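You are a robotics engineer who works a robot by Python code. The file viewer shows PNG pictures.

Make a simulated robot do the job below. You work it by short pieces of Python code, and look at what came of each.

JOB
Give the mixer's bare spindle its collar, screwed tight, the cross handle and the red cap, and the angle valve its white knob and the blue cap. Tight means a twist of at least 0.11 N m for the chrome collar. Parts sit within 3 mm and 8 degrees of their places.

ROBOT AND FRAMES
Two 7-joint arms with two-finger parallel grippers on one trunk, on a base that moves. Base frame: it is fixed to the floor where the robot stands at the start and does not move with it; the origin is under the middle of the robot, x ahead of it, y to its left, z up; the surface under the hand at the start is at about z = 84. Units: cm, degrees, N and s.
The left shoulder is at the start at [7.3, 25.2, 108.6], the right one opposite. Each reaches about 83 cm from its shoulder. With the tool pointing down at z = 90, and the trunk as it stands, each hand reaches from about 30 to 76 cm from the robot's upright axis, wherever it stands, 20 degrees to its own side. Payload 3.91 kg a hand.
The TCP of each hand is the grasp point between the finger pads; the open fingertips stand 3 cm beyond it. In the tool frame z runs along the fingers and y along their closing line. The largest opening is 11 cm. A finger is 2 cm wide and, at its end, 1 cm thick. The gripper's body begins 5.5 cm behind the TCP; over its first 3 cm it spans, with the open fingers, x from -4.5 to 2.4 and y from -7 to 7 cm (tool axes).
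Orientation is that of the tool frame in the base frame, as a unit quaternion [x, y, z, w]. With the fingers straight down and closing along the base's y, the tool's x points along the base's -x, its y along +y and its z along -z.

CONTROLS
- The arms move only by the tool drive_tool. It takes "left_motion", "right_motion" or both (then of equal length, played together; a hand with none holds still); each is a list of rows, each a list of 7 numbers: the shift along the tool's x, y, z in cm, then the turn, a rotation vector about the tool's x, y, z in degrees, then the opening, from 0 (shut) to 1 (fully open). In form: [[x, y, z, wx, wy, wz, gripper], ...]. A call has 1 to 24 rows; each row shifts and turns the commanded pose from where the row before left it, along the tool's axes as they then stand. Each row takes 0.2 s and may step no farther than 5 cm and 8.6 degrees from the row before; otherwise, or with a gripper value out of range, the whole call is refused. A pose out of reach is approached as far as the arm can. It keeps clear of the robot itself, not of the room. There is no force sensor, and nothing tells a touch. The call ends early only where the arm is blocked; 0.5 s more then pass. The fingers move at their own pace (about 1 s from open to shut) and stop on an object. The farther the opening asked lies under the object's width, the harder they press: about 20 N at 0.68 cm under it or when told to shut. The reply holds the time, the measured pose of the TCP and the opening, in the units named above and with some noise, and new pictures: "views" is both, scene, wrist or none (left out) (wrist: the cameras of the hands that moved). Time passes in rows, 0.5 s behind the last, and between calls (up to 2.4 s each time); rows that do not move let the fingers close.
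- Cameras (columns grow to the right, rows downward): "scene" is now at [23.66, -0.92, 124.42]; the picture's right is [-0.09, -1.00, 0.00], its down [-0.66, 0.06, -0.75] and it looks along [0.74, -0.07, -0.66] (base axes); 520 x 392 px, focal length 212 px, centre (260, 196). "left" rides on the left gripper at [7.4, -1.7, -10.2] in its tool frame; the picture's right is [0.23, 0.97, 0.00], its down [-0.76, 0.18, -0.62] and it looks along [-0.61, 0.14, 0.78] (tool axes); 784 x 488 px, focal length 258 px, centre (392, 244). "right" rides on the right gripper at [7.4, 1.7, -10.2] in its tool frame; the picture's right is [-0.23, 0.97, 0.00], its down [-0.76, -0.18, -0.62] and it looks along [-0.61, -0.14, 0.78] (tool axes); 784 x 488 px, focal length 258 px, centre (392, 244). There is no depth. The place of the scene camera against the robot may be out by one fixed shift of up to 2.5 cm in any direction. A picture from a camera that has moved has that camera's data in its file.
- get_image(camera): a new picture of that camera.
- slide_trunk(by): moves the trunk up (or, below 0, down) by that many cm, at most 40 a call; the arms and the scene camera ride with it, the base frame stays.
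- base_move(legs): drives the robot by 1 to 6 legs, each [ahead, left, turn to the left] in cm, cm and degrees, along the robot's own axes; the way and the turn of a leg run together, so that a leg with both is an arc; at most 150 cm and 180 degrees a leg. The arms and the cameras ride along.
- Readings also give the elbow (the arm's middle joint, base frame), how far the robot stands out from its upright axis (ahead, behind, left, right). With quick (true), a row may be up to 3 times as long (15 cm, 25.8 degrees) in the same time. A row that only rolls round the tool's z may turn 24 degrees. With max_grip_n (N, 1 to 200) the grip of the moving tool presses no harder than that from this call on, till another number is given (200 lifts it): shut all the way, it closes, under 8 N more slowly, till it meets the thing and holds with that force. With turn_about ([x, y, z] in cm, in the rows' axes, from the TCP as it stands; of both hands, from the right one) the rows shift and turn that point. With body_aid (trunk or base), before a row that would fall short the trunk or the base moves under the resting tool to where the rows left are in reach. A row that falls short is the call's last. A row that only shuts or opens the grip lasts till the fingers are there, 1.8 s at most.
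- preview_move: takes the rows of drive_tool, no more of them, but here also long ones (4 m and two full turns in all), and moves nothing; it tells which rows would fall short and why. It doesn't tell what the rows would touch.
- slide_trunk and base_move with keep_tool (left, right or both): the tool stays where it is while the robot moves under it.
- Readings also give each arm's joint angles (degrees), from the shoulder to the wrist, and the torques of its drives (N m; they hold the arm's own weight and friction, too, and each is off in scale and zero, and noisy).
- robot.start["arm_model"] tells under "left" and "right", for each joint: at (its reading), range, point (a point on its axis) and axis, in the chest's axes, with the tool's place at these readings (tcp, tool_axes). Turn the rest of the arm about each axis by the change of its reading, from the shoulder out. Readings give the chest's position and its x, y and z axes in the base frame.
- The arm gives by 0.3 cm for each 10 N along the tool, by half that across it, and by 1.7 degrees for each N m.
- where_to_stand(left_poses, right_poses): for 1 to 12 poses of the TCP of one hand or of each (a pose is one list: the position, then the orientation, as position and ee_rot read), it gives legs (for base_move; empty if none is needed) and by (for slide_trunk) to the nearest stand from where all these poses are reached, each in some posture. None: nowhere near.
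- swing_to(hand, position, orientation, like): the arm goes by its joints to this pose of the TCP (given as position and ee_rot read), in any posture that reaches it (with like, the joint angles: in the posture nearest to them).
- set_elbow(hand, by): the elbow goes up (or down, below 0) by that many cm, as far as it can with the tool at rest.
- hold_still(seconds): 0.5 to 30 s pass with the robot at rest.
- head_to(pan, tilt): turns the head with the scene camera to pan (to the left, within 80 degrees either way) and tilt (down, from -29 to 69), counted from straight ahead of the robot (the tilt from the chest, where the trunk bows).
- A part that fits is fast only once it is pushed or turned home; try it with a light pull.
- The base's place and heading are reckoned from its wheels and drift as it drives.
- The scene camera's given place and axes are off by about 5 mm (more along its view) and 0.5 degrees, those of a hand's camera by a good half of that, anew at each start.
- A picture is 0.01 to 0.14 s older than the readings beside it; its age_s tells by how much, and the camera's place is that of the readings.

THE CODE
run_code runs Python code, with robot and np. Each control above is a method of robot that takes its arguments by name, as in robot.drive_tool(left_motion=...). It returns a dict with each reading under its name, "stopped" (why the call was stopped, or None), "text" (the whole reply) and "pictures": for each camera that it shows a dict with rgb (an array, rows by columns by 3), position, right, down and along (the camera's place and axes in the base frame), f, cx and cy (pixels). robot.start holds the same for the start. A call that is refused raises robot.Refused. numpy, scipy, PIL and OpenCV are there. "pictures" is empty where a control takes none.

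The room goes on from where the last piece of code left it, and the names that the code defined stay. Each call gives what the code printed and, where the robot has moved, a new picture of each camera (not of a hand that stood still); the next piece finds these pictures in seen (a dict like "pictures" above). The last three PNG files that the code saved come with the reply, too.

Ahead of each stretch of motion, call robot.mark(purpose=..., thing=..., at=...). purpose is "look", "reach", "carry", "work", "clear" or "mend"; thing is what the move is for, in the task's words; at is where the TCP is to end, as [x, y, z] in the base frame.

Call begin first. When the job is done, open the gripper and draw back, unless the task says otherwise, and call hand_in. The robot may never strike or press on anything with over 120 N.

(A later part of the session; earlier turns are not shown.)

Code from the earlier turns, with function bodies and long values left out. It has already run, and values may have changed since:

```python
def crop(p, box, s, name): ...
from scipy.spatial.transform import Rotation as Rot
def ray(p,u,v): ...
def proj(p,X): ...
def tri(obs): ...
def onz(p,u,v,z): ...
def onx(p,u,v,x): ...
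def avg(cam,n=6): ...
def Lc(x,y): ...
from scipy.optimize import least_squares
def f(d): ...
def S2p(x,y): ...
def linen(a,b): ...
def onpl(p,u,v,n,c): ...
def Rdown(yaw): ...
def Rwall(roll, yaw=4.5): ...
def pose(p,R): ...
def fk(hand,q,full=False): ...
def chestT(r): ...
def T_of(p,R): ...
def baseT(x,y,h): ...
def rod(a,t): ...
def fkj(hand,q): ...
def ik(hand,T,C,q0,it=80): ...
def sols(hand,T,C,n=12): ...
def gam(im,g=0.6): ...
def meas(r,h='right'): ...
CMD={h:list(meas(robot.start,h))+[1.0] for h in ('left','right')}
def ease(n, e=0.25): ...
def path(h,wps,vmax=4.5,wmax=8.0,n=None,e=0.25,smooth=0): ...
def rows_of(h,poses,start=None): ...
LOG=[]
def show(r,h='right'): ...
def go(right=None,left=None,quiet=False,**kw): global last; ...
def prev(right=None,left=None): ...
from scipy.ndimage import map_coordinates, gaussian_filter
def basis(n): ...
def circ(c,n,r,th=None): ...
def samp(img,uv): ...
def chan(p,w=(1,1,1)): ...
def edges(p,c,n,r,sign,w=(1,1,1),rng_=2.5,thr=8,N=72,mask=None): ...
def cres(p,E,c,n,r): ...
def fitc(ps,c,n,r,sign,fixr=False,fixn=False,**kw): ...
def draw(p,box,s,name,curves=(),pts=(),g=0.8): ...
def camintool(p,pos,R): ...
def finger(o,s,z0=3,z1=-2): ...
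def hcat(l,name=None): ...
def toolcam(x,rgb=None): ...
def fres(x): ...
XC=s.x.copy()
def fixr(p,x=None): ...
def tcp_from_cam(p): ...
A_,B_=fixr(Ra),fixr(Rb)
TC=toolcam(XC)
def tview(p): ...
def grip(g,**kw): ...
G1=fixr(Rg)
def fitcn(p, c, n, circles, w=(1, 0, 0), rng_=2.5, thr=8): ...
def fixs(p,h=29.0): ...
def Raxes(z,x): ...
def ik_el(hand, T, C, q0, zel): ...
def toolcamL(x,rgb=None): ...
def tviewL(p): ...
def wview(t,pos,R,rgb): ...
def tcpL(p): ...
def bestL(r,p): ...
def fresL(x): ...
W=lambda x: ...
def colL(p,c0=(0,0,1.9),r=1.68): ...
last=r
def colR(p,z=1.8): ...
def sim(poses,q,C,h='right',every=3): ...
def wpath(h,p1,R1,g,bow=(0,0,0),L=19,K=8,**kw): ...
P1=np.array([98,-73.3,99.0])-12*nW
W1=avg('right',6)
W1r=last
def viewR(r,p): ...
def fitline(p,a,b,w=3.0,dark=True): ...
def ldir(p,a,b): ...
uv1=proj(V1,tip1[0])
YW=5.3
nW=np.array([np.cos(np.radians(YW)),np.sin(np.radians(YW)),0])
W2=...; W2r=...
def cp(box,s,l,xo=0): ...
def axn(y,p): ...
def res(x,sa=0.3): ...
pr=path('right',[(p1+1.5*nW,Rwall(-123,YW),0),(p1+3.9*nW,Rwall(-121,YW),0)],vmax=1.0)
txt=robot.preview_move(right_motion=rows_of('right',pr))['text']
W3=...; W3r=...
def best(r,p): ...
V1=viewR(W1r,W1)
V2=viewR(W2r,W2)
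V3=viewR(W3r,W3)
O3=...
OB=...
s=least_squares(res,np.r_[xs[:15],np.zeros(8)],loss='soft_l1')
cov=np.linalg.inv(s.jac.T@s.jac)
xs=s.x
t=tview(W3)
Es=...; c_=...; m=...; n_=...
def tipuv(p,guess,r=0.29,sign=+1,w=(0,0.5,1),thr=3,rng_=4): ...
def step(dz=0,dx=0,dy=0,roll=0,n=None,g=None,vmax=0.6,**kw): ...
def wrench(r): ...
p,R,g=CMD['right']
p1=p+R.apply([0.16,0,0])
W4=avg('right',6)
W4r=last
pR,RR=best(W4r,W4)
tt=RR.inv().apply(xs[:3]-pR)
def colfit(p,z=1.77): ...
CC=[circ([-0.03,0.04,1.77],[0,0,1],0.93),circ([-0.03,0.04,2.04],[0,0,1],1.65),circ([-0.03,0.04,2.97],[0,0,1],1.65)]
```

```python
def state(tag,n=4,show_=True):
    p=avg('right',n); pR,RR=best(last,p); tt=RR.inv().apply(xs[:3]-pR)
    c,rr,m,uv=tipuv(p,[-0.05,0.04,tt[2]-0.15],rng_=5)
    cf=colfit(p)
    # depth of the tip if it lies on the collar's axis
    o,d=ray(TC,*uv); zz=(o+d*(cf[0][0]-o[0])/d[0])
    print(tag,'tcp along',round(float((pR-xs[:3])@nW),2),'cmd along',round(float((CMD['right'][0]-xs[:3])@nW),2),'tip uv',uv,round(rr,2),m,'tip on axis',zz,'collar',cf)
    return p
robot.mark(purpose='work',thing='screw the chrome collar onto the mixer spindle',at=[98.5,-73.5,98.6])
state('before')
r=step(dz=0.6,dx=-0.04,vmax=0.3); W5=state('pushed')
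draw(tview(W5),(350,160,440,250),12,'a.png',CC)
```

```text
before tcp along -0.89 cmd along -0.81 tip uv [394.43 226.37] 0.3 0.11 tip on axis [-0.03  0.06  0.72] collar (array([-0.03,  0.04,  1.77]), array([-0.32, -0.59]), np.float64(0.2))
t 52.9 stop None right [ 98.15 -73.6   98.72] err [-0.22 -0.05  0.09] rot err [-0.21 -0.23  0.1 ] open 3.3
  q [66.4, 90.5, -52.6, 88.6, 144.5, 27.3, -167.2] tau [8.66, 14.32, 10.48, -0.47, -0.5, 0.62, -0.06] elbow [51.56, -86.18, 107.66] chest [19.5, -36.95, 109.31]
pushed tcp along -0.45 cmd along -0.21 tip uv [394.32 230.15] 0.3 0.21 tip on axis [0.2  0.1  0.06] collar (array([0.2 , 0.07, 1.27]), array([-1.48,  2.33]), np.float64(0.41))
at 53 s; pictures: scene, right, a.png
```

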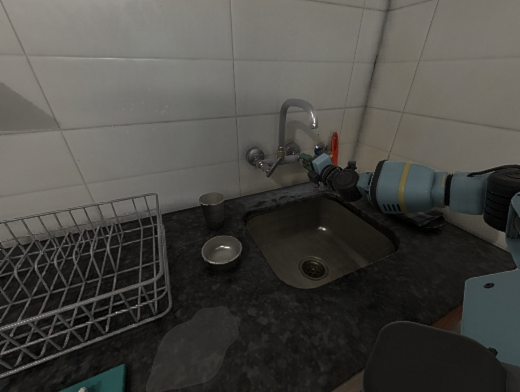

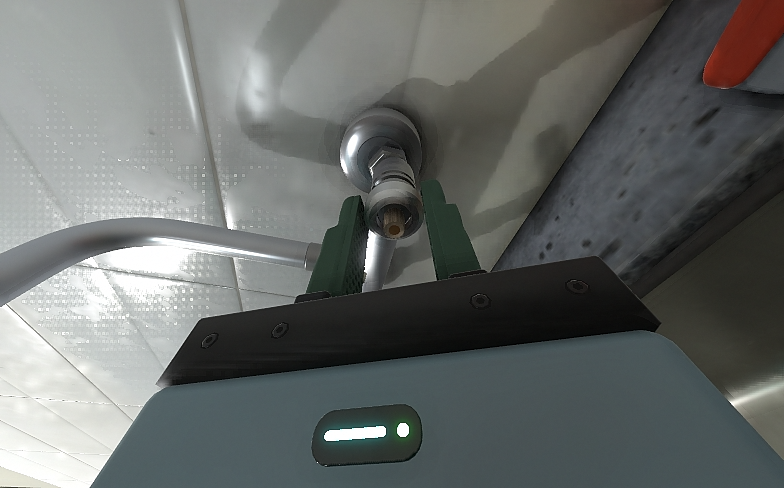

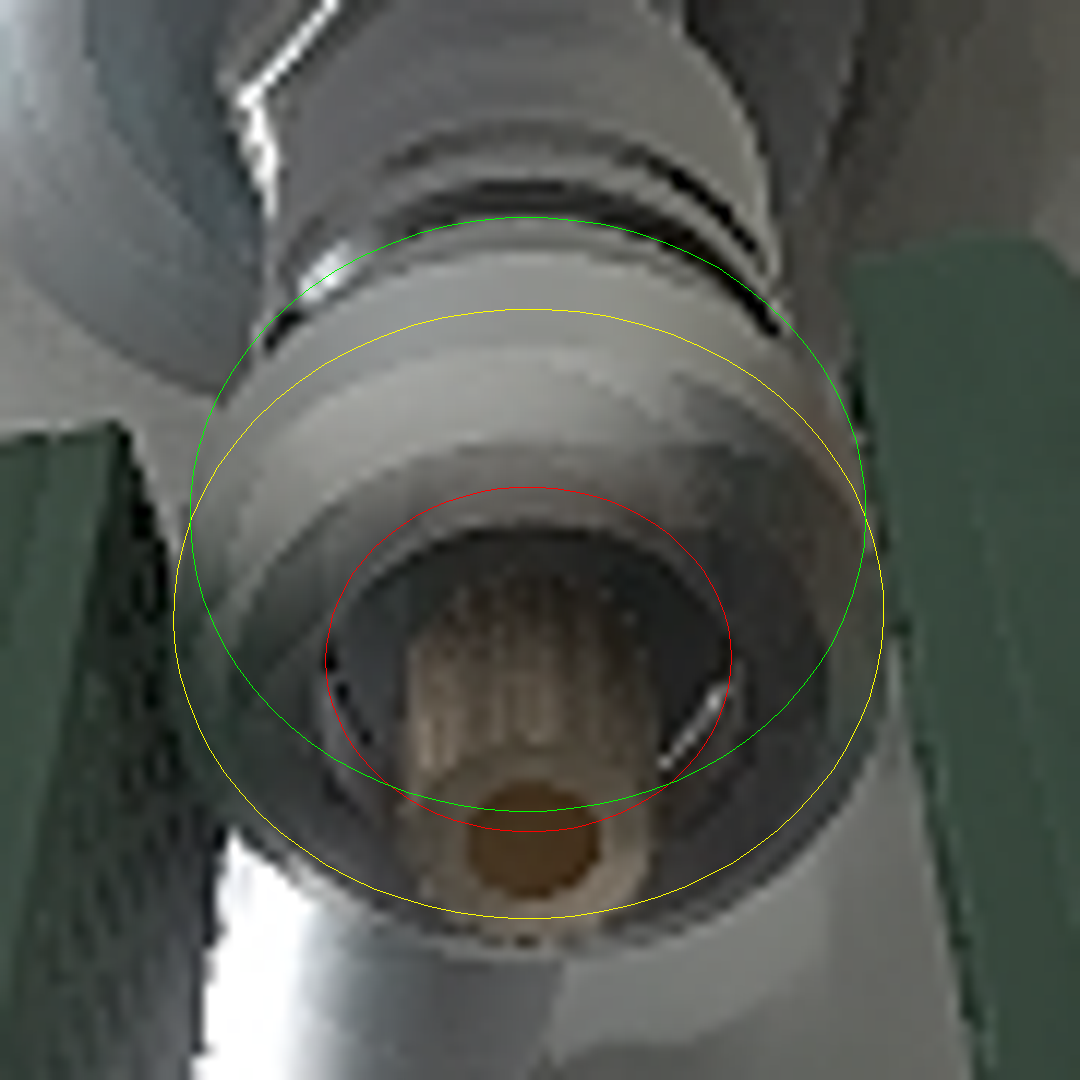

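```python
def roll(total,rate=20,g=None,**kw):
    p,R,g0=CMD['right']; n=max(1,int(np.ceil(abs(total)/rate))); 
    while np.diff(np.r_[0,ease(n,0.2)]).max()*abs(total)>rate+3: n+=1
    poses=[(p,R*Rot.from_euler('z',total*s,degrees=True),g0 if g is None else g) for s in ease(n,0.2)]
    return poses
def rows_of(h,poses,start=None):
    p,R,_=start or CMD[h]; rows=[]
    for q,Q,g in poses:
        v=np.r_[R.inv().apply(q-p),(R.inv()*Q).as_rotvec(degrees=True),np.clip(g,0,1)]; v[np.abs(v)<1e-7]=0
        rows.append([float(x) for x in v]); p,R=q,Q
    return rows
def colz(p,z0,x0=-0.03):
    t=tview(p); out=None
    c,rr,m,Es=fitc([t],[x0,0.04,z0],[0,0,1],0.93,0,fixn=True,rng_=3,thr=4); return c,round(rr,3),m,proj(t,c)
print(colz(W4,1.77),colz(W5,1.4))
pr=roll(180); txt=robot.preview_move(right_motion=rows_of('right',pr))['text']; print(len(pr),txt)
if 'short' not in txt:
    r=go(pr,max_grip_n=14); W6=state('half turn'); W6r=last; print(colz(W6,1.4))
    CC2=[circ([-0.03,0.04,1.4],[0,0,1],0.93),circ([-0.03,0.04,1.67],[0,0,1],1.65),circ([-0.03,0.04,2.6],[0,0,1],1.65)]
    hcat([draw(tview(q),(355,165,435,250),9,None,CC2) for q in (W5,W6)],'a.png')
```

```text
(array([-0.  ,  0.02,  1.77]), np.float64(0.919), np.float64(0.47), array([393.62, 215.2 ])) (array([-0.04,  0.05,  1.4 ]), np.float64(0.961), np.float64(0.43), array([394.25, 219.33]))
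10 every row is in reach
t 55.2 stop None right [ 98.17 -73.46  98.56] err [-0.2   0.09 -0.07] rot err [ 0.38  0.04 -0.01] open 3.29
  q [61.8, 90.1, -47.7, 88.6, 145.5, 27.3, 11.4] tau [9.09, 16.68, 10.86, -1.36, -0.4, 0.95, 0.06] elbow [52.0, -85.89, 107.53] chest [19.52, -36.93, 109.31]
half turn tcp along -0.32 cmd along -0.21 tip uv [394.65 234.49] 0.42 0.5 tip on axis [ 0.07  0.09 -0.13] collar (array([0.07, 0.07, 1.53]), array([-1.19, -2.49]), np.float64(0.57))
(array([-0.15,  0.02,  1.4 ]), np.float64(1.004), np.float64(0.51), array([394.26, 221.06]))
at 55 s; pictures: scene, right, a.png
```

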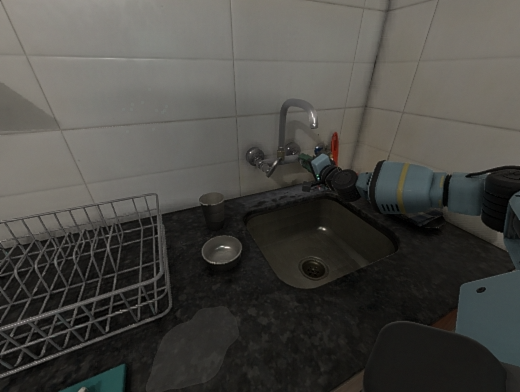

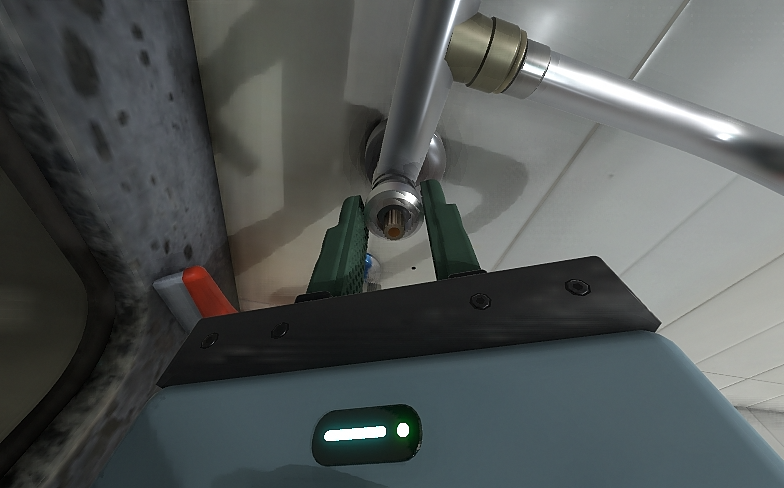

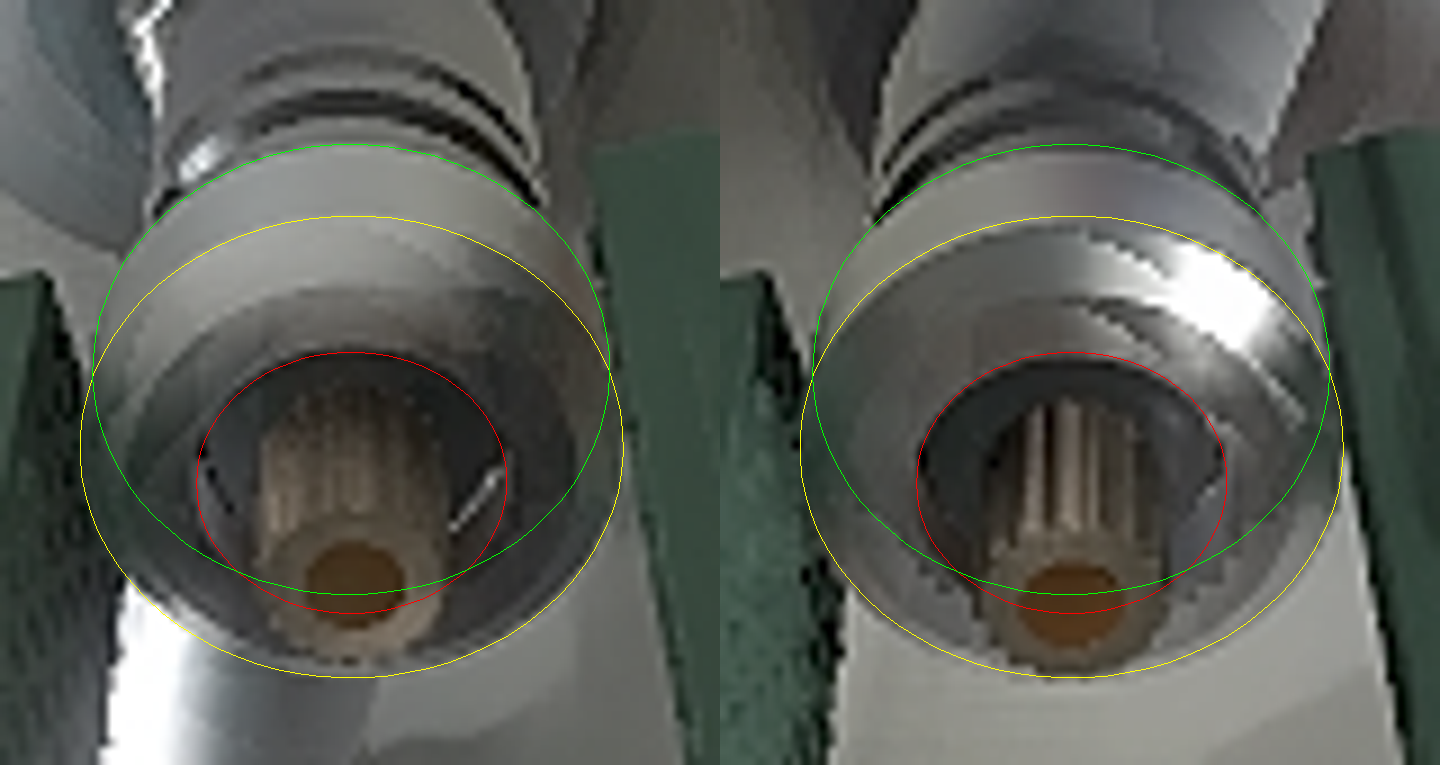

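```python
pr=roll(152); txt=robot.preview_move(right_motion=rows_of('right',pr))['text']; print(len(pr),txt)
if 'short' not in txt:
    r=go(pr); W7=avg('right',6); W7r=last; print(r['text'].split('right_elbow')[1].split('trunk')[0])
    pR,RR=best(last,W7); print('tcp along',(pR-xs[:3])@nW)
    hcat([draw(tview(q),(355,165,435,250),9,None,CC2) for q in (W6,W7)],'a.png')
```

```text
8 every row is in reach
t 57.1 stop None right [ 98.25 -73.62  98.72] err [-0.12 -0.07  0.09] rot err [ 0.17 -0.16  0.18] open 3.29
  q [57.8, 90.1, -43.6, 88.2, 144.5, 27.0, 164.4] tau [7.82, 16.96, 10.26, -0.41, -0.28, 1.01, -0.01] elbow [52.0, -85.89, 107.53] chest [19.53, -36.94, 109.31]
: [52.0, -85.89, 107.53]
right joints allow a turn about the tool's z of: [0.0, -330.0]

tcp along -0.274954819884444
at 57 s; pictures: scene, right, a.png
```

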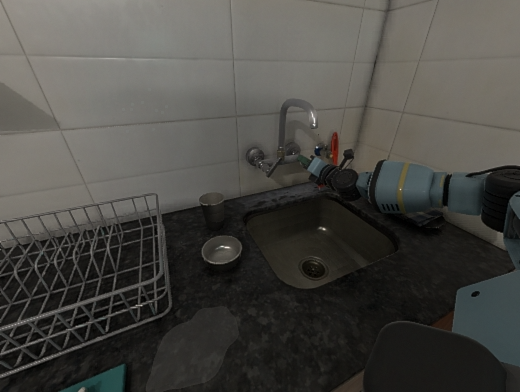

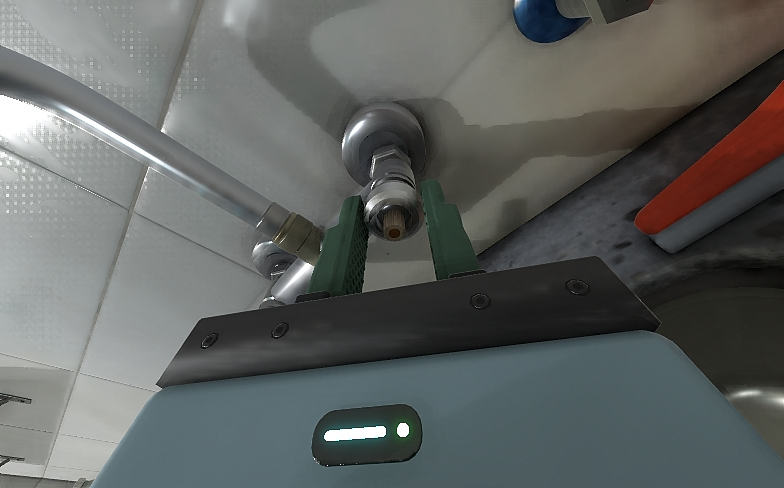

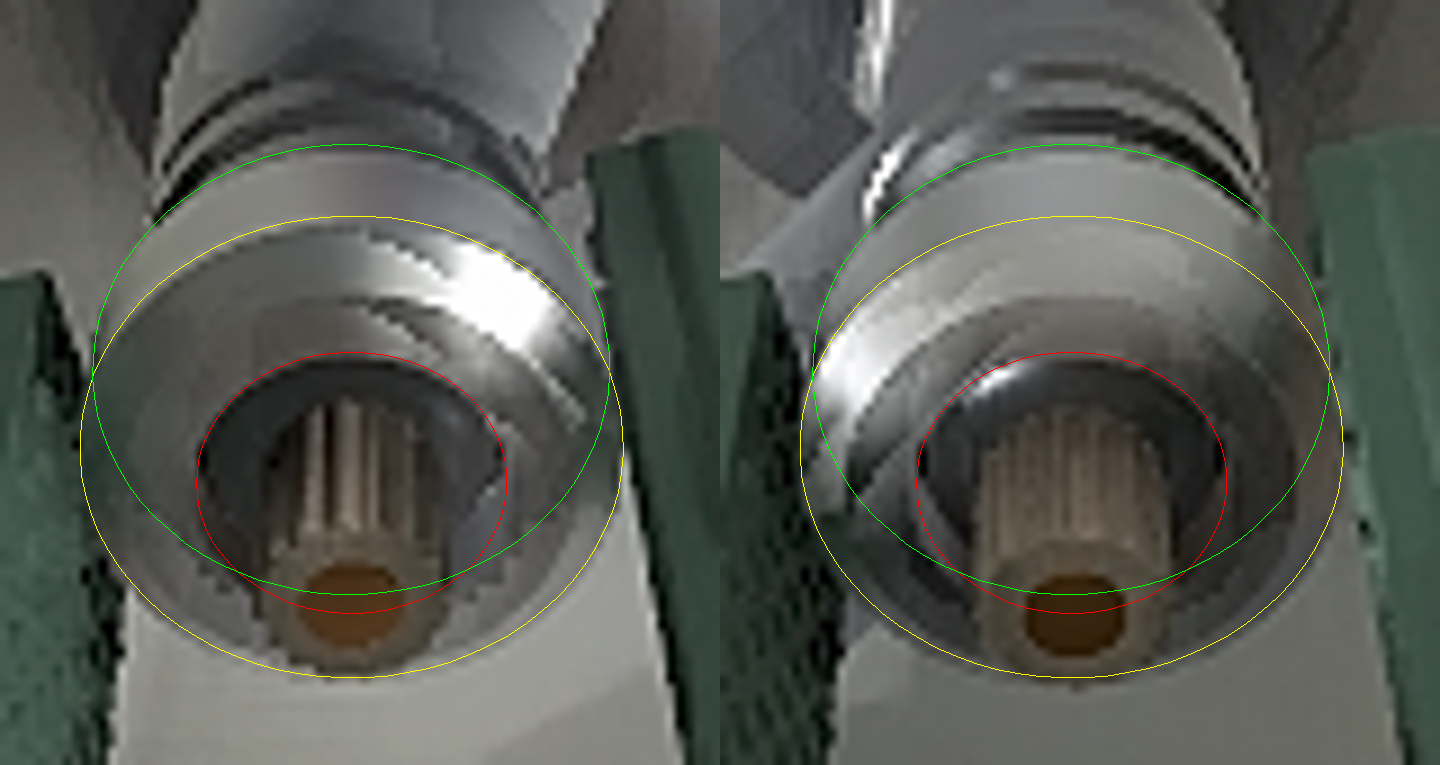

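```python
def seq(*parts):
    """parts: callables that use CMD and return poses; chained without moving"""
    sv=list(CMD['right']); out=[]
    for f in parts:
        ps=f(); out+=ps; CMD['right']=list(ps[-1])
    CMD['right']=sv; return out
def gp(g): p,R,_=CMD['right']; return [(p,R,g)]
def sh(dx=0,dy=0,dz=0): p,R,g=CMD['right']; return [(p+R.apply([dx,dy,dz]),R,g)]
pr=seq(lambda:gp(0.41),lambda:roll(-330,rate=21))
txt=robot.preview_move(right_motion=rows_of('right',pr))['text']; print(len(pr),txt)
if 'short' not in txt:
    r=go(pr); W8=avg('right',6); W8r=last
    pr=seq(lambda:gp(0.0),lambda:sh(dz=0.1),lambda:roll(180))
    r=go(pr,max_grip_n=14); W9=avg('right',6); W9r=last
    pR,RR=best(last,W9); print('tcp along',(pR-xs[:3])@nW)
    hcat([draw(tview(q),(355,165,435,255),9,None,CC2) for q in (W8,W9)],'a.png')
```

```text
18 every row is in reach
t 61.3 stop None right [ 98.32 -73.46  98.53] err [-0.05  0.09 -0.1 ] rot err [ 0.07 -0.15 -0.39] open 4.55
  q [52.0, 89.9, -37.9, 88.1, 144.2, 27.1, -165.7] tau [6.96, 16.44, 8.89, -0.08, -0.4, 0.61, 0.0] elbow [51.74, -86.07, 107.41] chest [19.55, -36.93, 109.31]
t 64.8 stop None right [ 98.45 -73.64  98.52] err [-0.02 -0.1  -0.11] rot err [ 0.06 -0.06  0.31] open 3.25
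  q [48.5, 89.6, -34.0, 88.0, 145.2, 27.1, 13.5] tau [7.7, 17.02, 9.19, -0.08, -0.28, 0.66, -0.01] elbow [51.97, -85.97, 107.35] chest [19.54, -36.93, 109.31]
tcp along -0.18592282678183186
at 65 s; pictures: scene, right, a.png
```

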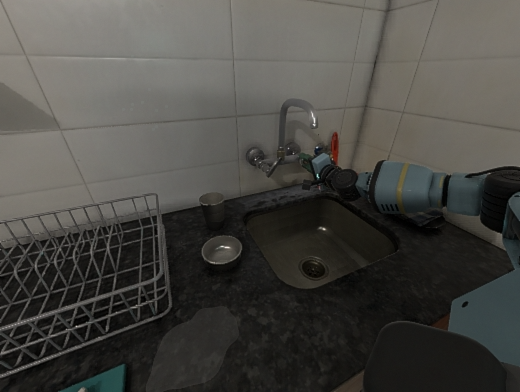

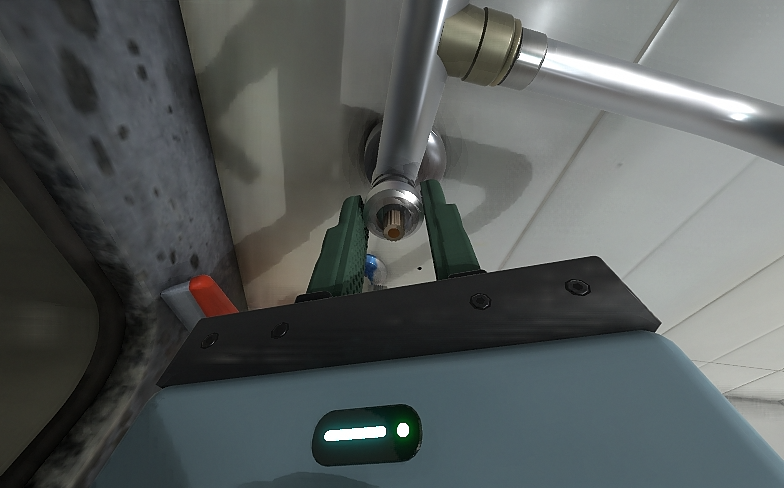

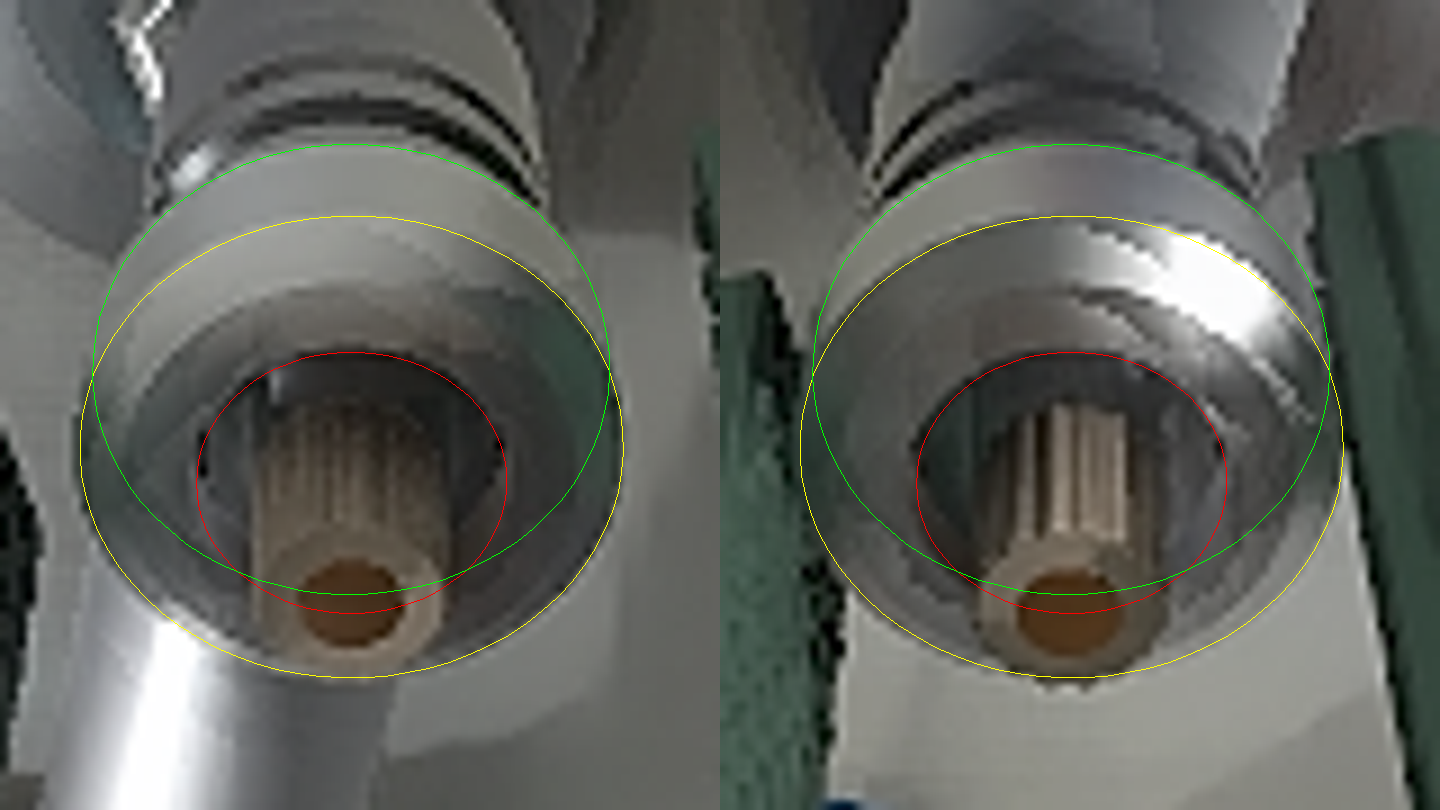

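```python
def depth(p,z0=1.4):
    t=tview(p); rgb=p['rgb'].astype(float)
    # tip hole: by colour ratio
    ratio=200*(rgb[...,2]+5)/(rgb[...,0]+5); q=dict(t,rgb=np.repeat(ratio[...,None],3,2))
    sub=gaussian_filter(ratio,1.5)[215:245,385:404]; k=np.unravel_index(sub.argmin(),sub.shape); g=onz(t,385+k[1]+.5,215+k[0]+.5,0.2)
    c,rr,m,_=fitc([t],g,[0,0,1],0.3,+1,fixn=True,w=(0,1,1),rng_=2,thr=3); uv=proj(t,c)
    Es=[edges(t,[-0.03,0.04,z0+dz],[0,0,1],r_,sg,rng_=2,thr=4,mask=lambda E,th:E[:,1]<lim,N=120) for dz,r_,sg,lim in [(0,0.93,1,213),(0,1.33,1,204),(1.2,1.65,-1,190)]]
    f=lambda x:np.concatenate([cres(t,E,np.array([-0.03,x[0],x[1]+dz]),[0,0,1],r_) for E,(dz,r_) in zip(Es,[(0,0.93),(0,1.33),(1.2,1.65)])])
    s=least_squares(f,[0.04,z0],loss='cauchy',f_scale=0.3)
    o,d=ray(TC,*uv); zt=(o+d*(-0.03-o[0])/d[0])[2]
    return round(s.x[1]-zt,3),round(s.x[1],2),round(zt,2),uv,round(rr,3),m
for nm,q,z in [('W4',W4,1.77),('W5 0',W5,1.4),('W6 180',W6,1.33),('W7 332',W7,1.33),('W8 332',W8,1.4),('W9 512',W9,1.4)]: print(nm,depth(q,z))
hcat([draw(tview(q),(370,170,420,245),7,None,g=0.6) for q in (W5,W6,W8,W9)],'a.png')
```

```text
W4 (np.float64(1.085), np.float64(1.8), np.float64(0.72), array([394.45, 226.4 ]), np.float64(0.282), np.float64(0.11))
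W5 0 (np.float64(1.071), np.float64(1.45), np.float64(0.38), array([394.42, 230.2 ]), np.float64(0.291), np.float64(0.2))
W6 180 (np.float64(1.146), np.float64(1.35), np.float64(0.21), array([394.06, 232.28]), np.float64(0.295), np.float64(0.19))
W7 332 (np.float64(1.232), np.float64(1.33), np.float64(0.1), array([394.5 , 233.48]), np.float64(0.293), np.float64(0.11))
W8 332 (np.float64(1.274), np.float64(1.49), np.float64(0.21), array([394.04, 232.22]), np.float64(0.301), np.float64(0.1))
W9 512 (np.float64(1.345), np.float64(1.48), np.float64(0.13), array([393.87, 233.18]), np.float64(0.302), np.float64(0.11))
at 65 s; pictures: a.png
```

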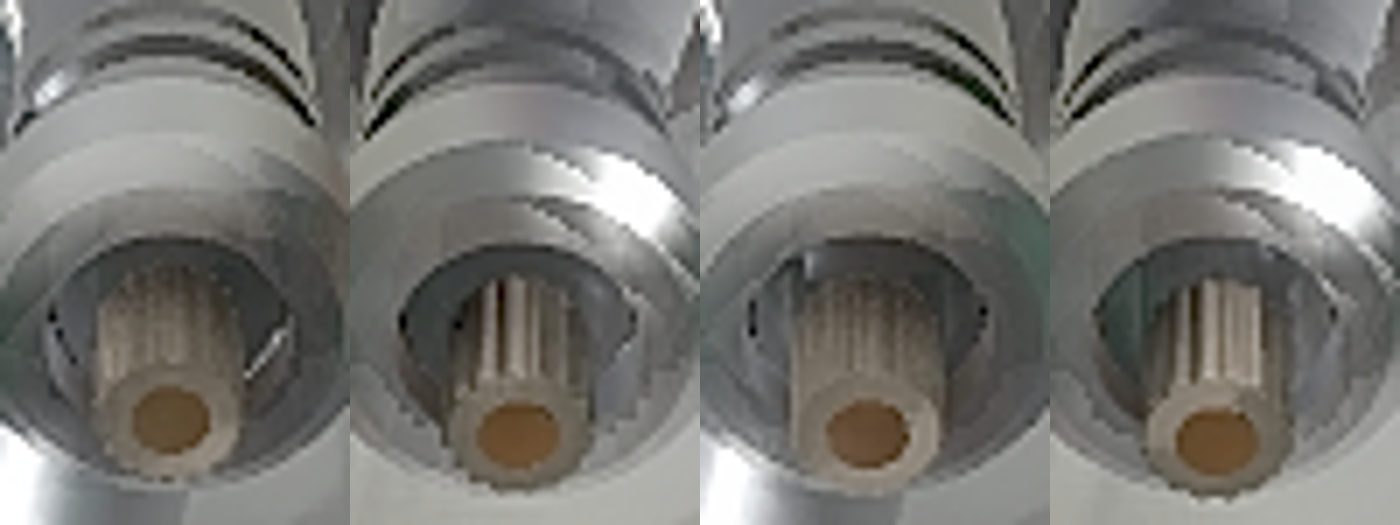

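```python
pr=roll(150); r=go(pr); W10=avg('right',6); W10r=last; print(depth(W10,1.5))
hcat([draw(tview(q),(355,165,435,255),9,None,CC2) for q in (W7,W10)],'a.png')
```

```text
t 66.7 stop None right [ 98.41 -73.46  98.65] err [-0.06  0.08  0.02] rot err [0.25 0.07 0.19] open 3.25
  q [44.7, 89.3, -30.0, 87.7, 144.3, 26.9, 164.0] tau [5.74, 16.53, 8.19, -0.05, -0.28, 0.26, -0.01] elbow [51.75, -86.03, 106.99] chest [19.53, -36.92, 109.31]
(np.float64(1.428), np.float64(1.5), np.float64(0.07), array([393.82, 233.9 ]), np.float64(0.305), np.float64(0.11))
at 67 s; pictures: scene, right, a.png
```

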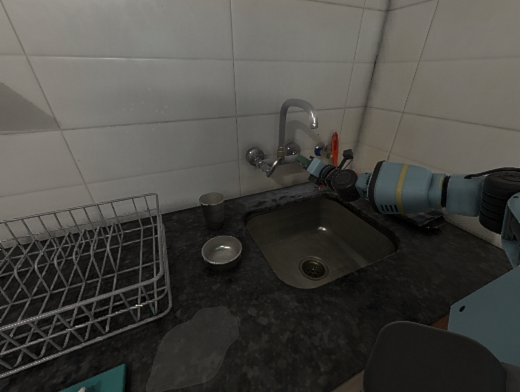

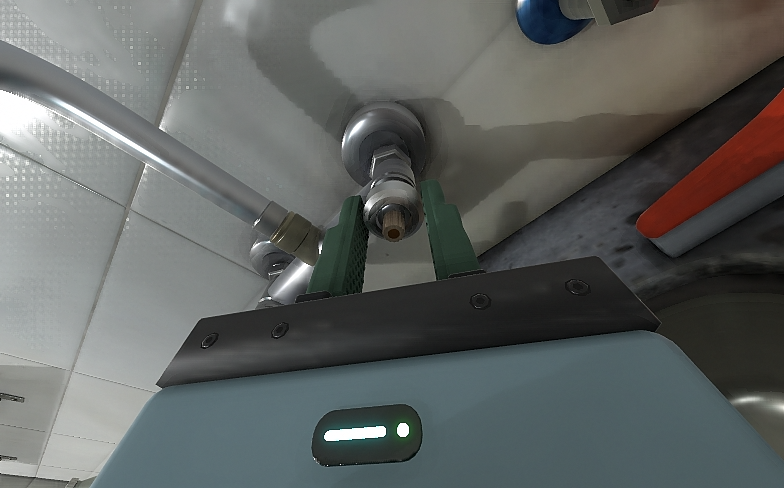

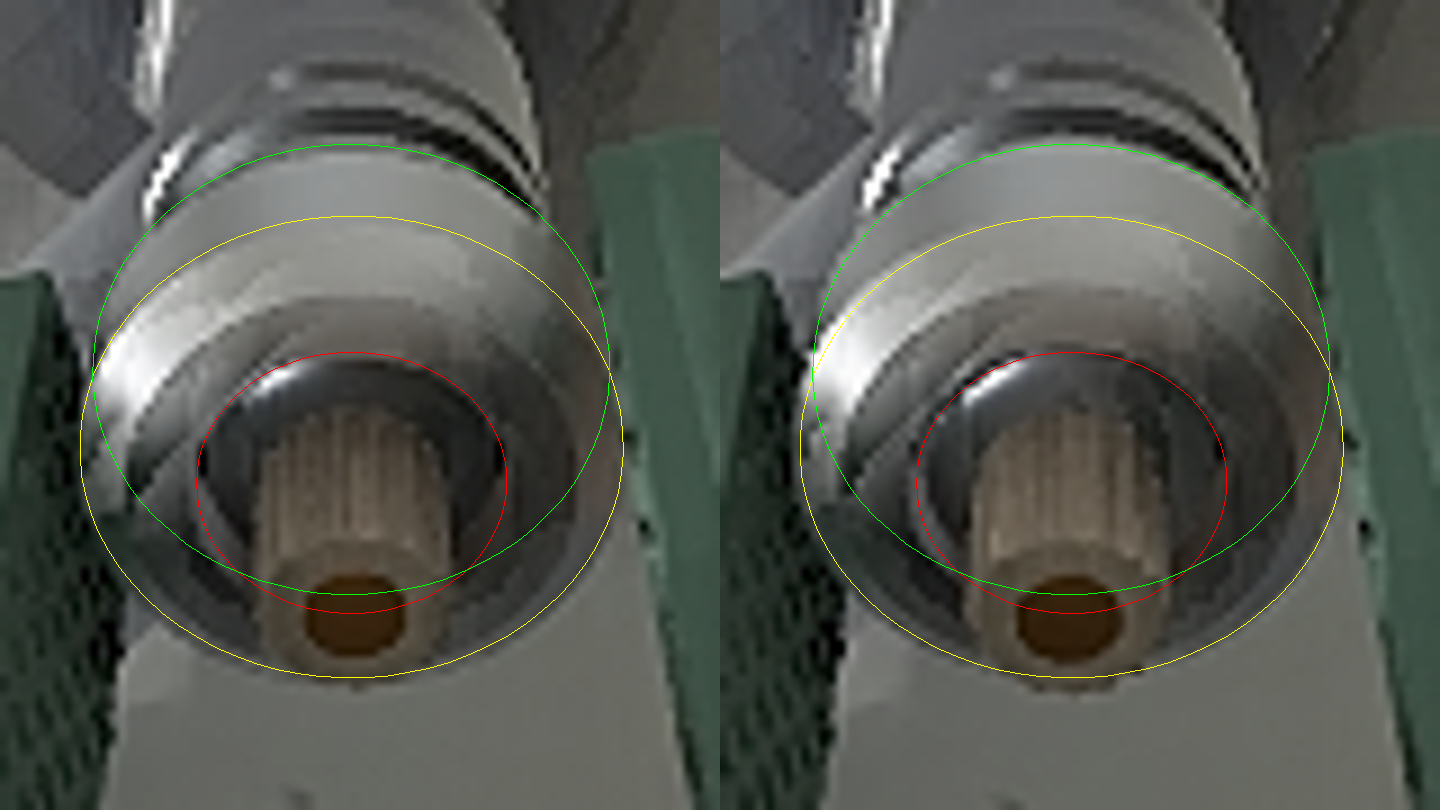

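```python
pr=seq(lambda:gp(0.41),lambda:roll(-328,rate=21))
r=go(pr); W11=avg('right',6); W11r=last; print(depth(W11,1.5))
pr=seq(lambda:gp(0.0),lambda:sh(dz=0.06),lambda:roll(90))
r=go(pr,max_grip_n=20); W12=avg('right',6); W12r=last; print(depth(W12,1.5))
if abs(r['right_joint torques'][6])<0.15:
    r=go(roll(88)); W13=avg('right',6); W13r=last; print(depth(W13,1.5))
    hcat([draw(tview(q),(355,165,435,255),9,None,CC2) for q in (W9,W13)],'a.png')
```

```text
t 70.7 stop None right [ 98.38 -73.56  98.52] err [-0.09 -0.02 -0.11] rot err [0.19 0.08 0.01] open 4.57
  q [43.8, 89.5, -29.4, 87.9, 144.2, 27.1, -164.0] tau [7.55, 17.36, 9.27, -0.24, -0.39, 0.63, 0.02] elbow [52.09, -86.17, 107.25] chest [19.55, -36.94, 109.31]
(np.float64(1.41), np.float64(1.53), np.float64(0.12), array([393.75, 233.39]), np.float64(0.306), np.float64(0.18))
t 73.0 stop None right [ 98.51 -73.54  98.51] err [-0.02 -0.   -0.12] rot err [-0.04 -0.17  0.06] open 3.25
  q [41.0, 89.3, -26.3, 87.7, 144.3, 26.7, -74.2] tau [7.33, 17.58, 9.64, -0.42, -0.22, 0.65, 0.14] elbow [52.07, -86.14, 107.14] chest [19.56, -36.94, 109.31]
(np.float64(1.364), np.float64(1.35), np.float64(-0.02), array([393.88, 234.94]), np.float64(0.302), np.float64(0.21))
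t 74.3 stop None right [ 98.53 -73.45  98.66] err [0.   0.09 0.03] rot err [ 0.06  0.06 -0.38] open 3.28
  q [37.2, 89.1, -22.0, 87.7, 145.4, 26.4, 11.9] tau [6.91, 17.66, 9.5, 0.57, -0.05, 0.6, 0.18] elbow [52.07, -85.95, 106.99] chest [19.55, -36.93, 109.31]
(np.float64(1.409), np.float64(1.38), np.float64(-0.03), array([393.88, 235.16]), np.float64(0.306), np.float64(0.11))
at 74 s; pictures: scene, right, a.png
```

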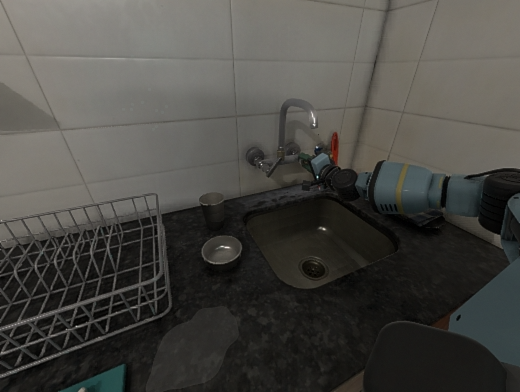

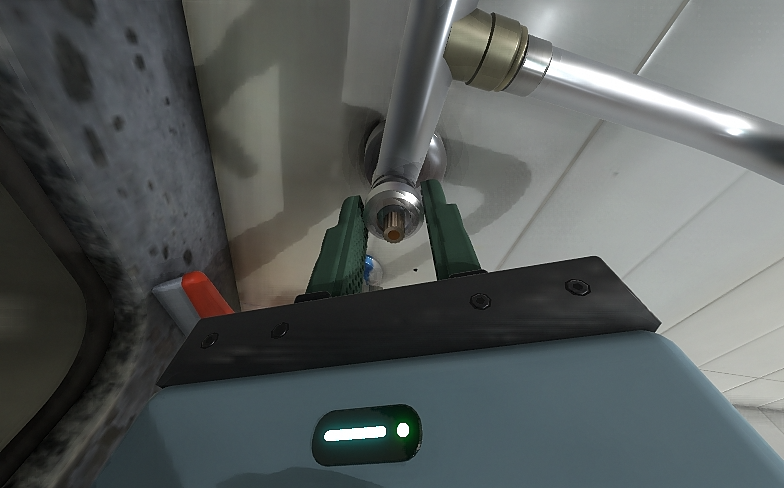

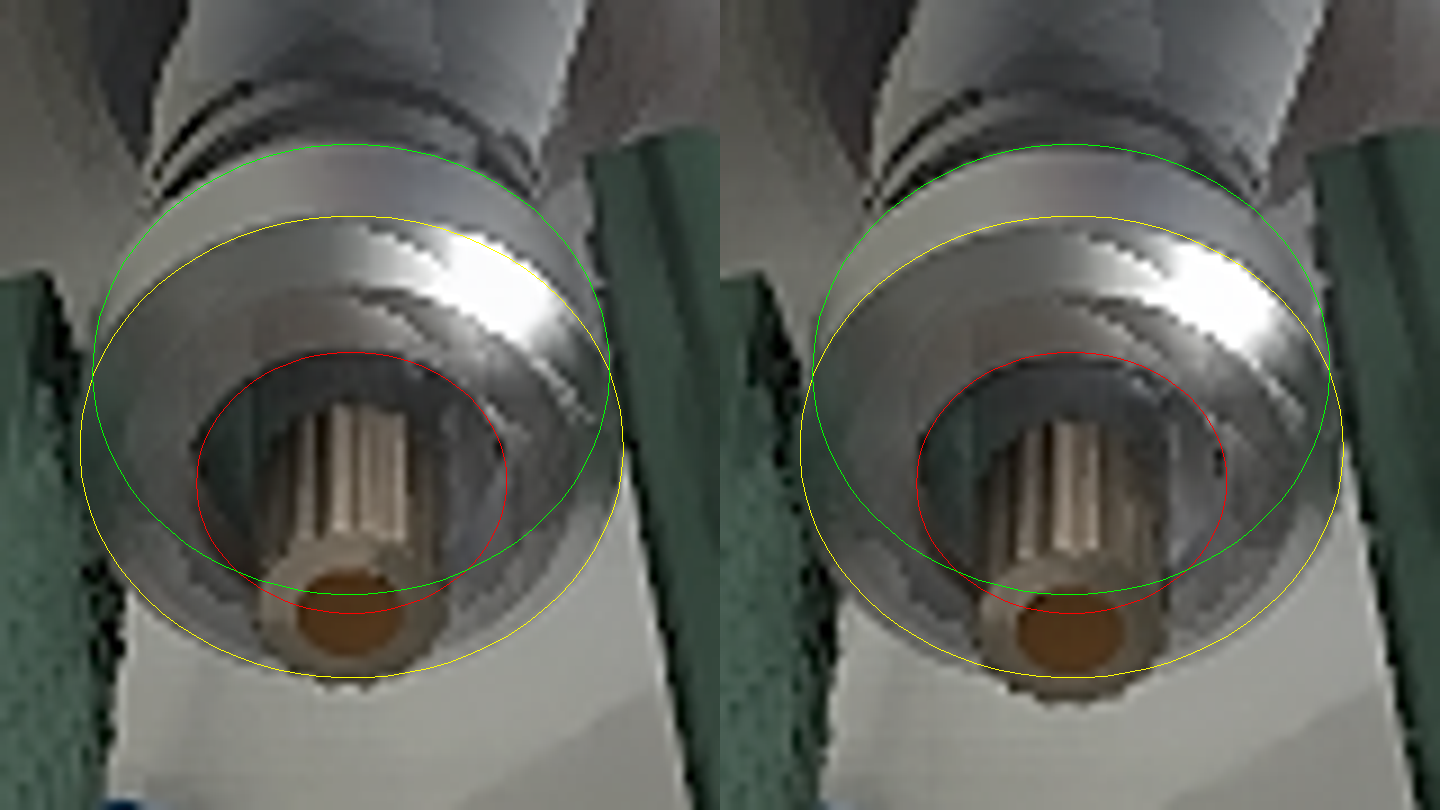

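```python
ts=[]
for i in range(3):
    r=robot.hold_still(seconds=0.5); last=r; ts.append(r['right_joint torques'][6])
print(ts, 'earlier j7 torques',[(round(l['right_joint angles'][6]),l['right_joint torques'][6]) for l in LOG[-14:]])
W14=avg('right',4); print(depth(W14,1.4))
# refine the spindle axis from all the rolled views (hole centre of the tip)
VS=[(W1r,W1,uv1),(W3r,W3,np.array([350+520/12,150+758/12]))]+[(a,b,depth(b,z)[3]) for a,b,z in [(W4r,W4,1.77),(W6r,W6,1.35),(W7r,W7,1.33),(W8r,W8,1.4),(W9r,W9,1.4),(W10r,W10,1.5),(W11r,W11,1.5),(W12r,W12,1.35),(W13r,W13,1.38)]]
VS[0]=(W1r,W1,np.array([365+378/12,105+491/12]))
def f(x):
    xc=XC.copy(); xc[:3]+=x[3:6]; t=toolcam(xc)
    return np.r_[np.concatenate([proj(wview(t,*best(a,b),None),x[:3])-uv for a,b,uv in VS]),x[3:6]/0.1]
s=least_squares(f,np.r_[xs[:3],0,0,0]); print(s.x,s.fun.round(1)); print(np.sqrt(np.diag(np.linalg.inv(s.jac.T@s.jac))))
```

```text
[0.14, 0.14, 0.12] earlier j7 torques [(-23, -0.04), (-130, -0.05), (-166, -0.06), (-169, 0.01), (-166, -0.02), (-167, -0.06), (11, 0.06), (164, -0.01), (-166, 0.0), (14, -0.01), (164, -0.01), (-164, 0.02), (-74, 0.14), (12, 0.18)]
(np.float64(1.434), np.float64(1.44), np.float64(0.0), array([393.78, 234.74]), np.float64(0.302), np.float64(0.19))
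[ 98.37 -73.49  98.56  -0.08  -0.03  -0.  ] [ 0.8  1.2  0.2  0.8 -0.2 -0.1  0.2  0.7  0.9  0.  -0.9 -1.2 -0.  -0.7  0.6  0.  -1.   0.2  0.3 -0.2 -0.5  0.1 -0.8 -0.3 -0. ]
[0.15 0.02 0.02 0.08 0.02 0.1 ]
at 76 s; pictures: scene
```

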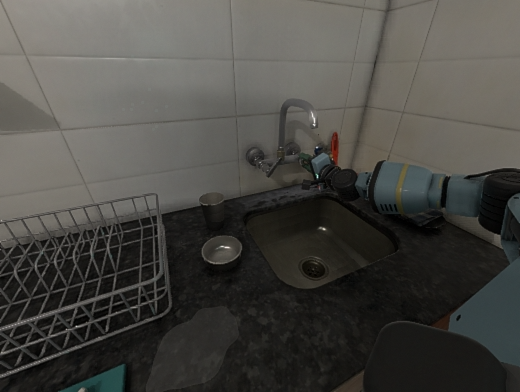

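```python
TIPW=np.array([98.45,-73.49,98.57])
r=go(seq(lambda:gp(0.0),lambda:roll(36,rate=9)),max_grip_n=200)
ts=[r['right_joint torques'][6]]
r=robot.hold_still(seconds=0.5); last=r; ts.append(r['right_joint torques'][6]); print(ts,r['right_opening'])
W15=avg('right',4); W15r=last; print(depth(W15,1.4))
```

```text
t 77.1 stop None right [ 98.51 -73.46  98.65] err [-0.02  0.08  0.02] rot err [ 0.05 -0.01  0.38] open 3.22
  q [35.6, 89.0, -20.3, 87.6, 145.3, 26.3, 48.5] tau [7.09, 18.24, 9.65, -0.28, -0.26, 0.66, 0.09] elbow [51.85, -86.12, 106.91] chest [19.52, -36.94, 109.31]
[0.09, 0.02] 3.21
(np.float64(1.45), np.float64(1.47), np.float64(0.01), array([393.86, 234.58]), np.float64(0.302), np.float64(0.1))
at 78 s; pictures: scene, right
```

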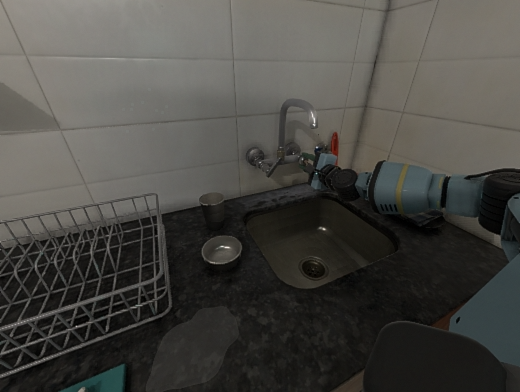

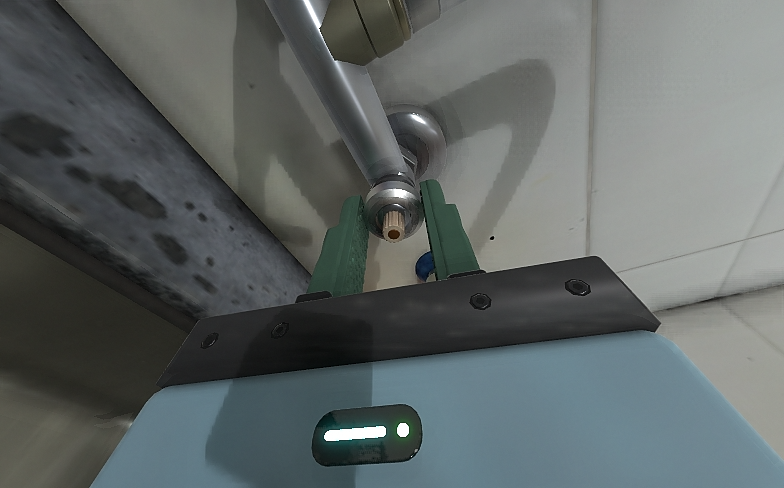

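```python
def Gc(x,y): return (G1,540+x/5.5,y/5.5)
hub=onz(*Gc(862,838),87.85); print('hub',hub,'knob',onz(*Gc(476,783),87.35),'red',onz(*Gc(682,322),87.0),'blue',onz(*Gc(902,418),87.0))
for x,y in [(932,690),(968,820),(742,935),(695,822)]:
    a=onz(*Gc(x,y),87.1)-hub; print(np.hypot(a[0],a[1]),np.degrees(np.arctan2(a[1],a[0])))
hb=onz(B_,345+1062/11,200+428/11,87.94)
for x,y in [(958,150),(1310,275),(1125,580),(775,470)]:
    a=onz(B_,345+x/11,200+y/11,87.15)-hb; print('B',np.hypot(a[0],a[1]),np.degrees(np.arctan2(a[1],a[0])))
Cn=chestT(last); qr=np.array(last['right_joint angles'])
for yaw in (-22,68,158):
    def mk():
        p,R,g=CMD['right']; return path('right',[(p-8*nW,R,0.45)],e=0)
    pr=seq(lambda:gp(0.45),mk,lambda:wpath('right',(hub[0],hub[1],97),Rdown(yaw),0.48,bow=(0,0,7)))
    print(yaw,len(pr)); 
    rows=rows_of('right',pr)
    if len(rows)>24:
        idx=np.unique(np.linspace(0,len(pr)-1,24).round().astype(int)); rows=rows_of('right',[pr[i] for i in idx])
    print(robot.preview_move(right_motion=rows)['text'])
```

```text
hub [53.73 -7.35 87.85] knob [ 55.81 -14.9   87.35] red [ 49.15 -18.13  87.  ] blue [ 48.66 -13.3   87.  ]
2.5675773451083392 -161.02529872379307
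2.7325606028509144 114.20572134882111
2.325229032648625 18.10493823289676
2.7203394223087405 -69.25913383930936
B 2.6010633702602735 -160.57829928077368
B 2.4264030987952836 112.53686288594471
B 2.6323201648190473 17.818411625239843
B 2.6671812026661783 -69.89788713864664
-22 25
right hand would fall short: row 10, 11, 12, 13, 14, 15, 16, 17, 18, 19, 20, 21, 22, 23, 24 (row 10: joint 2, 5 at its end (1 is at the shoulder); short by 0.9 cm and 1.0 degrees; another posture of the arm reaches the last pose; with body_aid the robot looks for a place from which the rows are in reach)
68 30
right hand would fall short: row 13, 14, 15, 16, 17, 18, 19, 20, 21, 22, 23, 24 (row 13: joint 2, 5 at its end (1 is at the shoulder); short by 4.3 cm and 8.0 degrees; another posture of the arm reaches the last pose; with body_aid the robot looks for a place from which the rows are in reach)
158 26
right hand would fall short: row 7, 8, 9, 10, 11, 12, 13, 14, 15, 16, 17, 18, 19, 20, 21, 22, 23, 24 (row 7: joint 5 at its end (1 is at the shoulder); short by 4.2 cm and 11.0 degrees; another posture of the arm reaches the last pose; with body_aid the robot looks for a place from which the rows are in reach)
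at 78 s; pictures: scene
```

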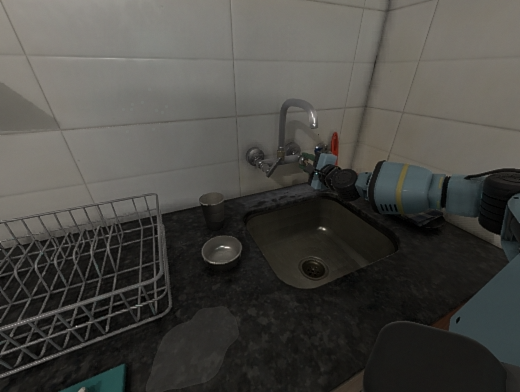

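```python
def simsw(q0,q1,C,n=9):
    W=lambda x:(C@np.r_[x,1])[:3]
    for s in np.linspace(0,1,n):
        q=np.array(q0)+(np.array(q1)-np.array(q0))*s; p,Rt,J,Pp=fkj('right',q)
        print(round(s,2),'tip',W(p+3*Rt[:,2]).round(),'cam',W(p+Rt@[9,1.7,-11]).round(),'wrist',W(Pp[5]).round(),'elbow',W(Pp[3]).round())
p,R,g=CMD['right']
q0,e,el=ik('right',T_of(p-10*nW,R),Cn,qr); print(q0.round())
q1,e,el=ik_el('right',T_of((53.7,-7.4,98),Rdown(65)),Cn,[118,-1,-85,80,85,-93,58],113); print(q1.round(),e,el)
simsw(q0,q1,Cn)
for z in (92,89): print(ik('right',T_of((53.7,-7.4,z),Rdown(65)),Cn,q1))
```

```text
[ 34. 115. -47. 110. 139.  52.  79.]
[129.  -4. -85.  72.  96. -97.  41.] 0.006137962976512126 [ 59.07 -37.53 113.  ]
0.0 tip [ 92. -74.  99.] cam [ 77. -67. 102.] wrist [ 70. -76.  99.] elbow [ 50. -85. 120.]
0.12 tip [ 92. -68.  89.] cam [ 77. -64.  96.] wrist [ 71. -74.  94.] elbow [ 50. -87. 112.]
0.25 tip [ 91. -57.  83.] cam [ 77. -57.  92.] wrist [ 74. -68.  89.] elbow [ 53. -85. 104.]
0.38 tip [ 88. -42.  80.] cam [ 75. -47.  90.] wrist [ 76. -59.  88.] elbow [ 56. -80.  98.]
0.5 tip [ 81. -27.  81.] cam [ 72. -37.  91.] wrist [ 78. -47.  90.] elbow [ 61. -72.  96.]
0.62 tip [ 73. -16.  84.] cam [ 67. -28.  95.] wrist [ 77. -35.  95.] elbow [ 64. -63.  96.]
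0.75 tip [ 64. -10.  87.] cam [ 61. -22.  99.] wrist [ 72. -24. 102.] elbow [ 65. -54. 100.]
0.88 tip [58. -7. 91.] cam [ 55. -17. 104.] wrist [ 65. -14. 110.] elbow [ 64. -45. 106.]
1.0 tip [54. -7. 95.] cam [ 48. -15. 109.] wrist [ 54.  -7. 117.] elbow [ 59. -38. 113.]
(array([123.44,  -3.79, -88.49,  73.79,  92.05, -91.98,  41.56]), np.float64(0.00886996520834804), array([ 59.57, -37.68, 109.82]))
(array([120.86,  -3.75, -90.45,  73.98,  90.08, -89.55,  41.63]), np.float64(0.0010522304888944834), array([ 59.62, -37.69, 108.23]))
at 78 s; pictures: none, as the robot has not moved
```

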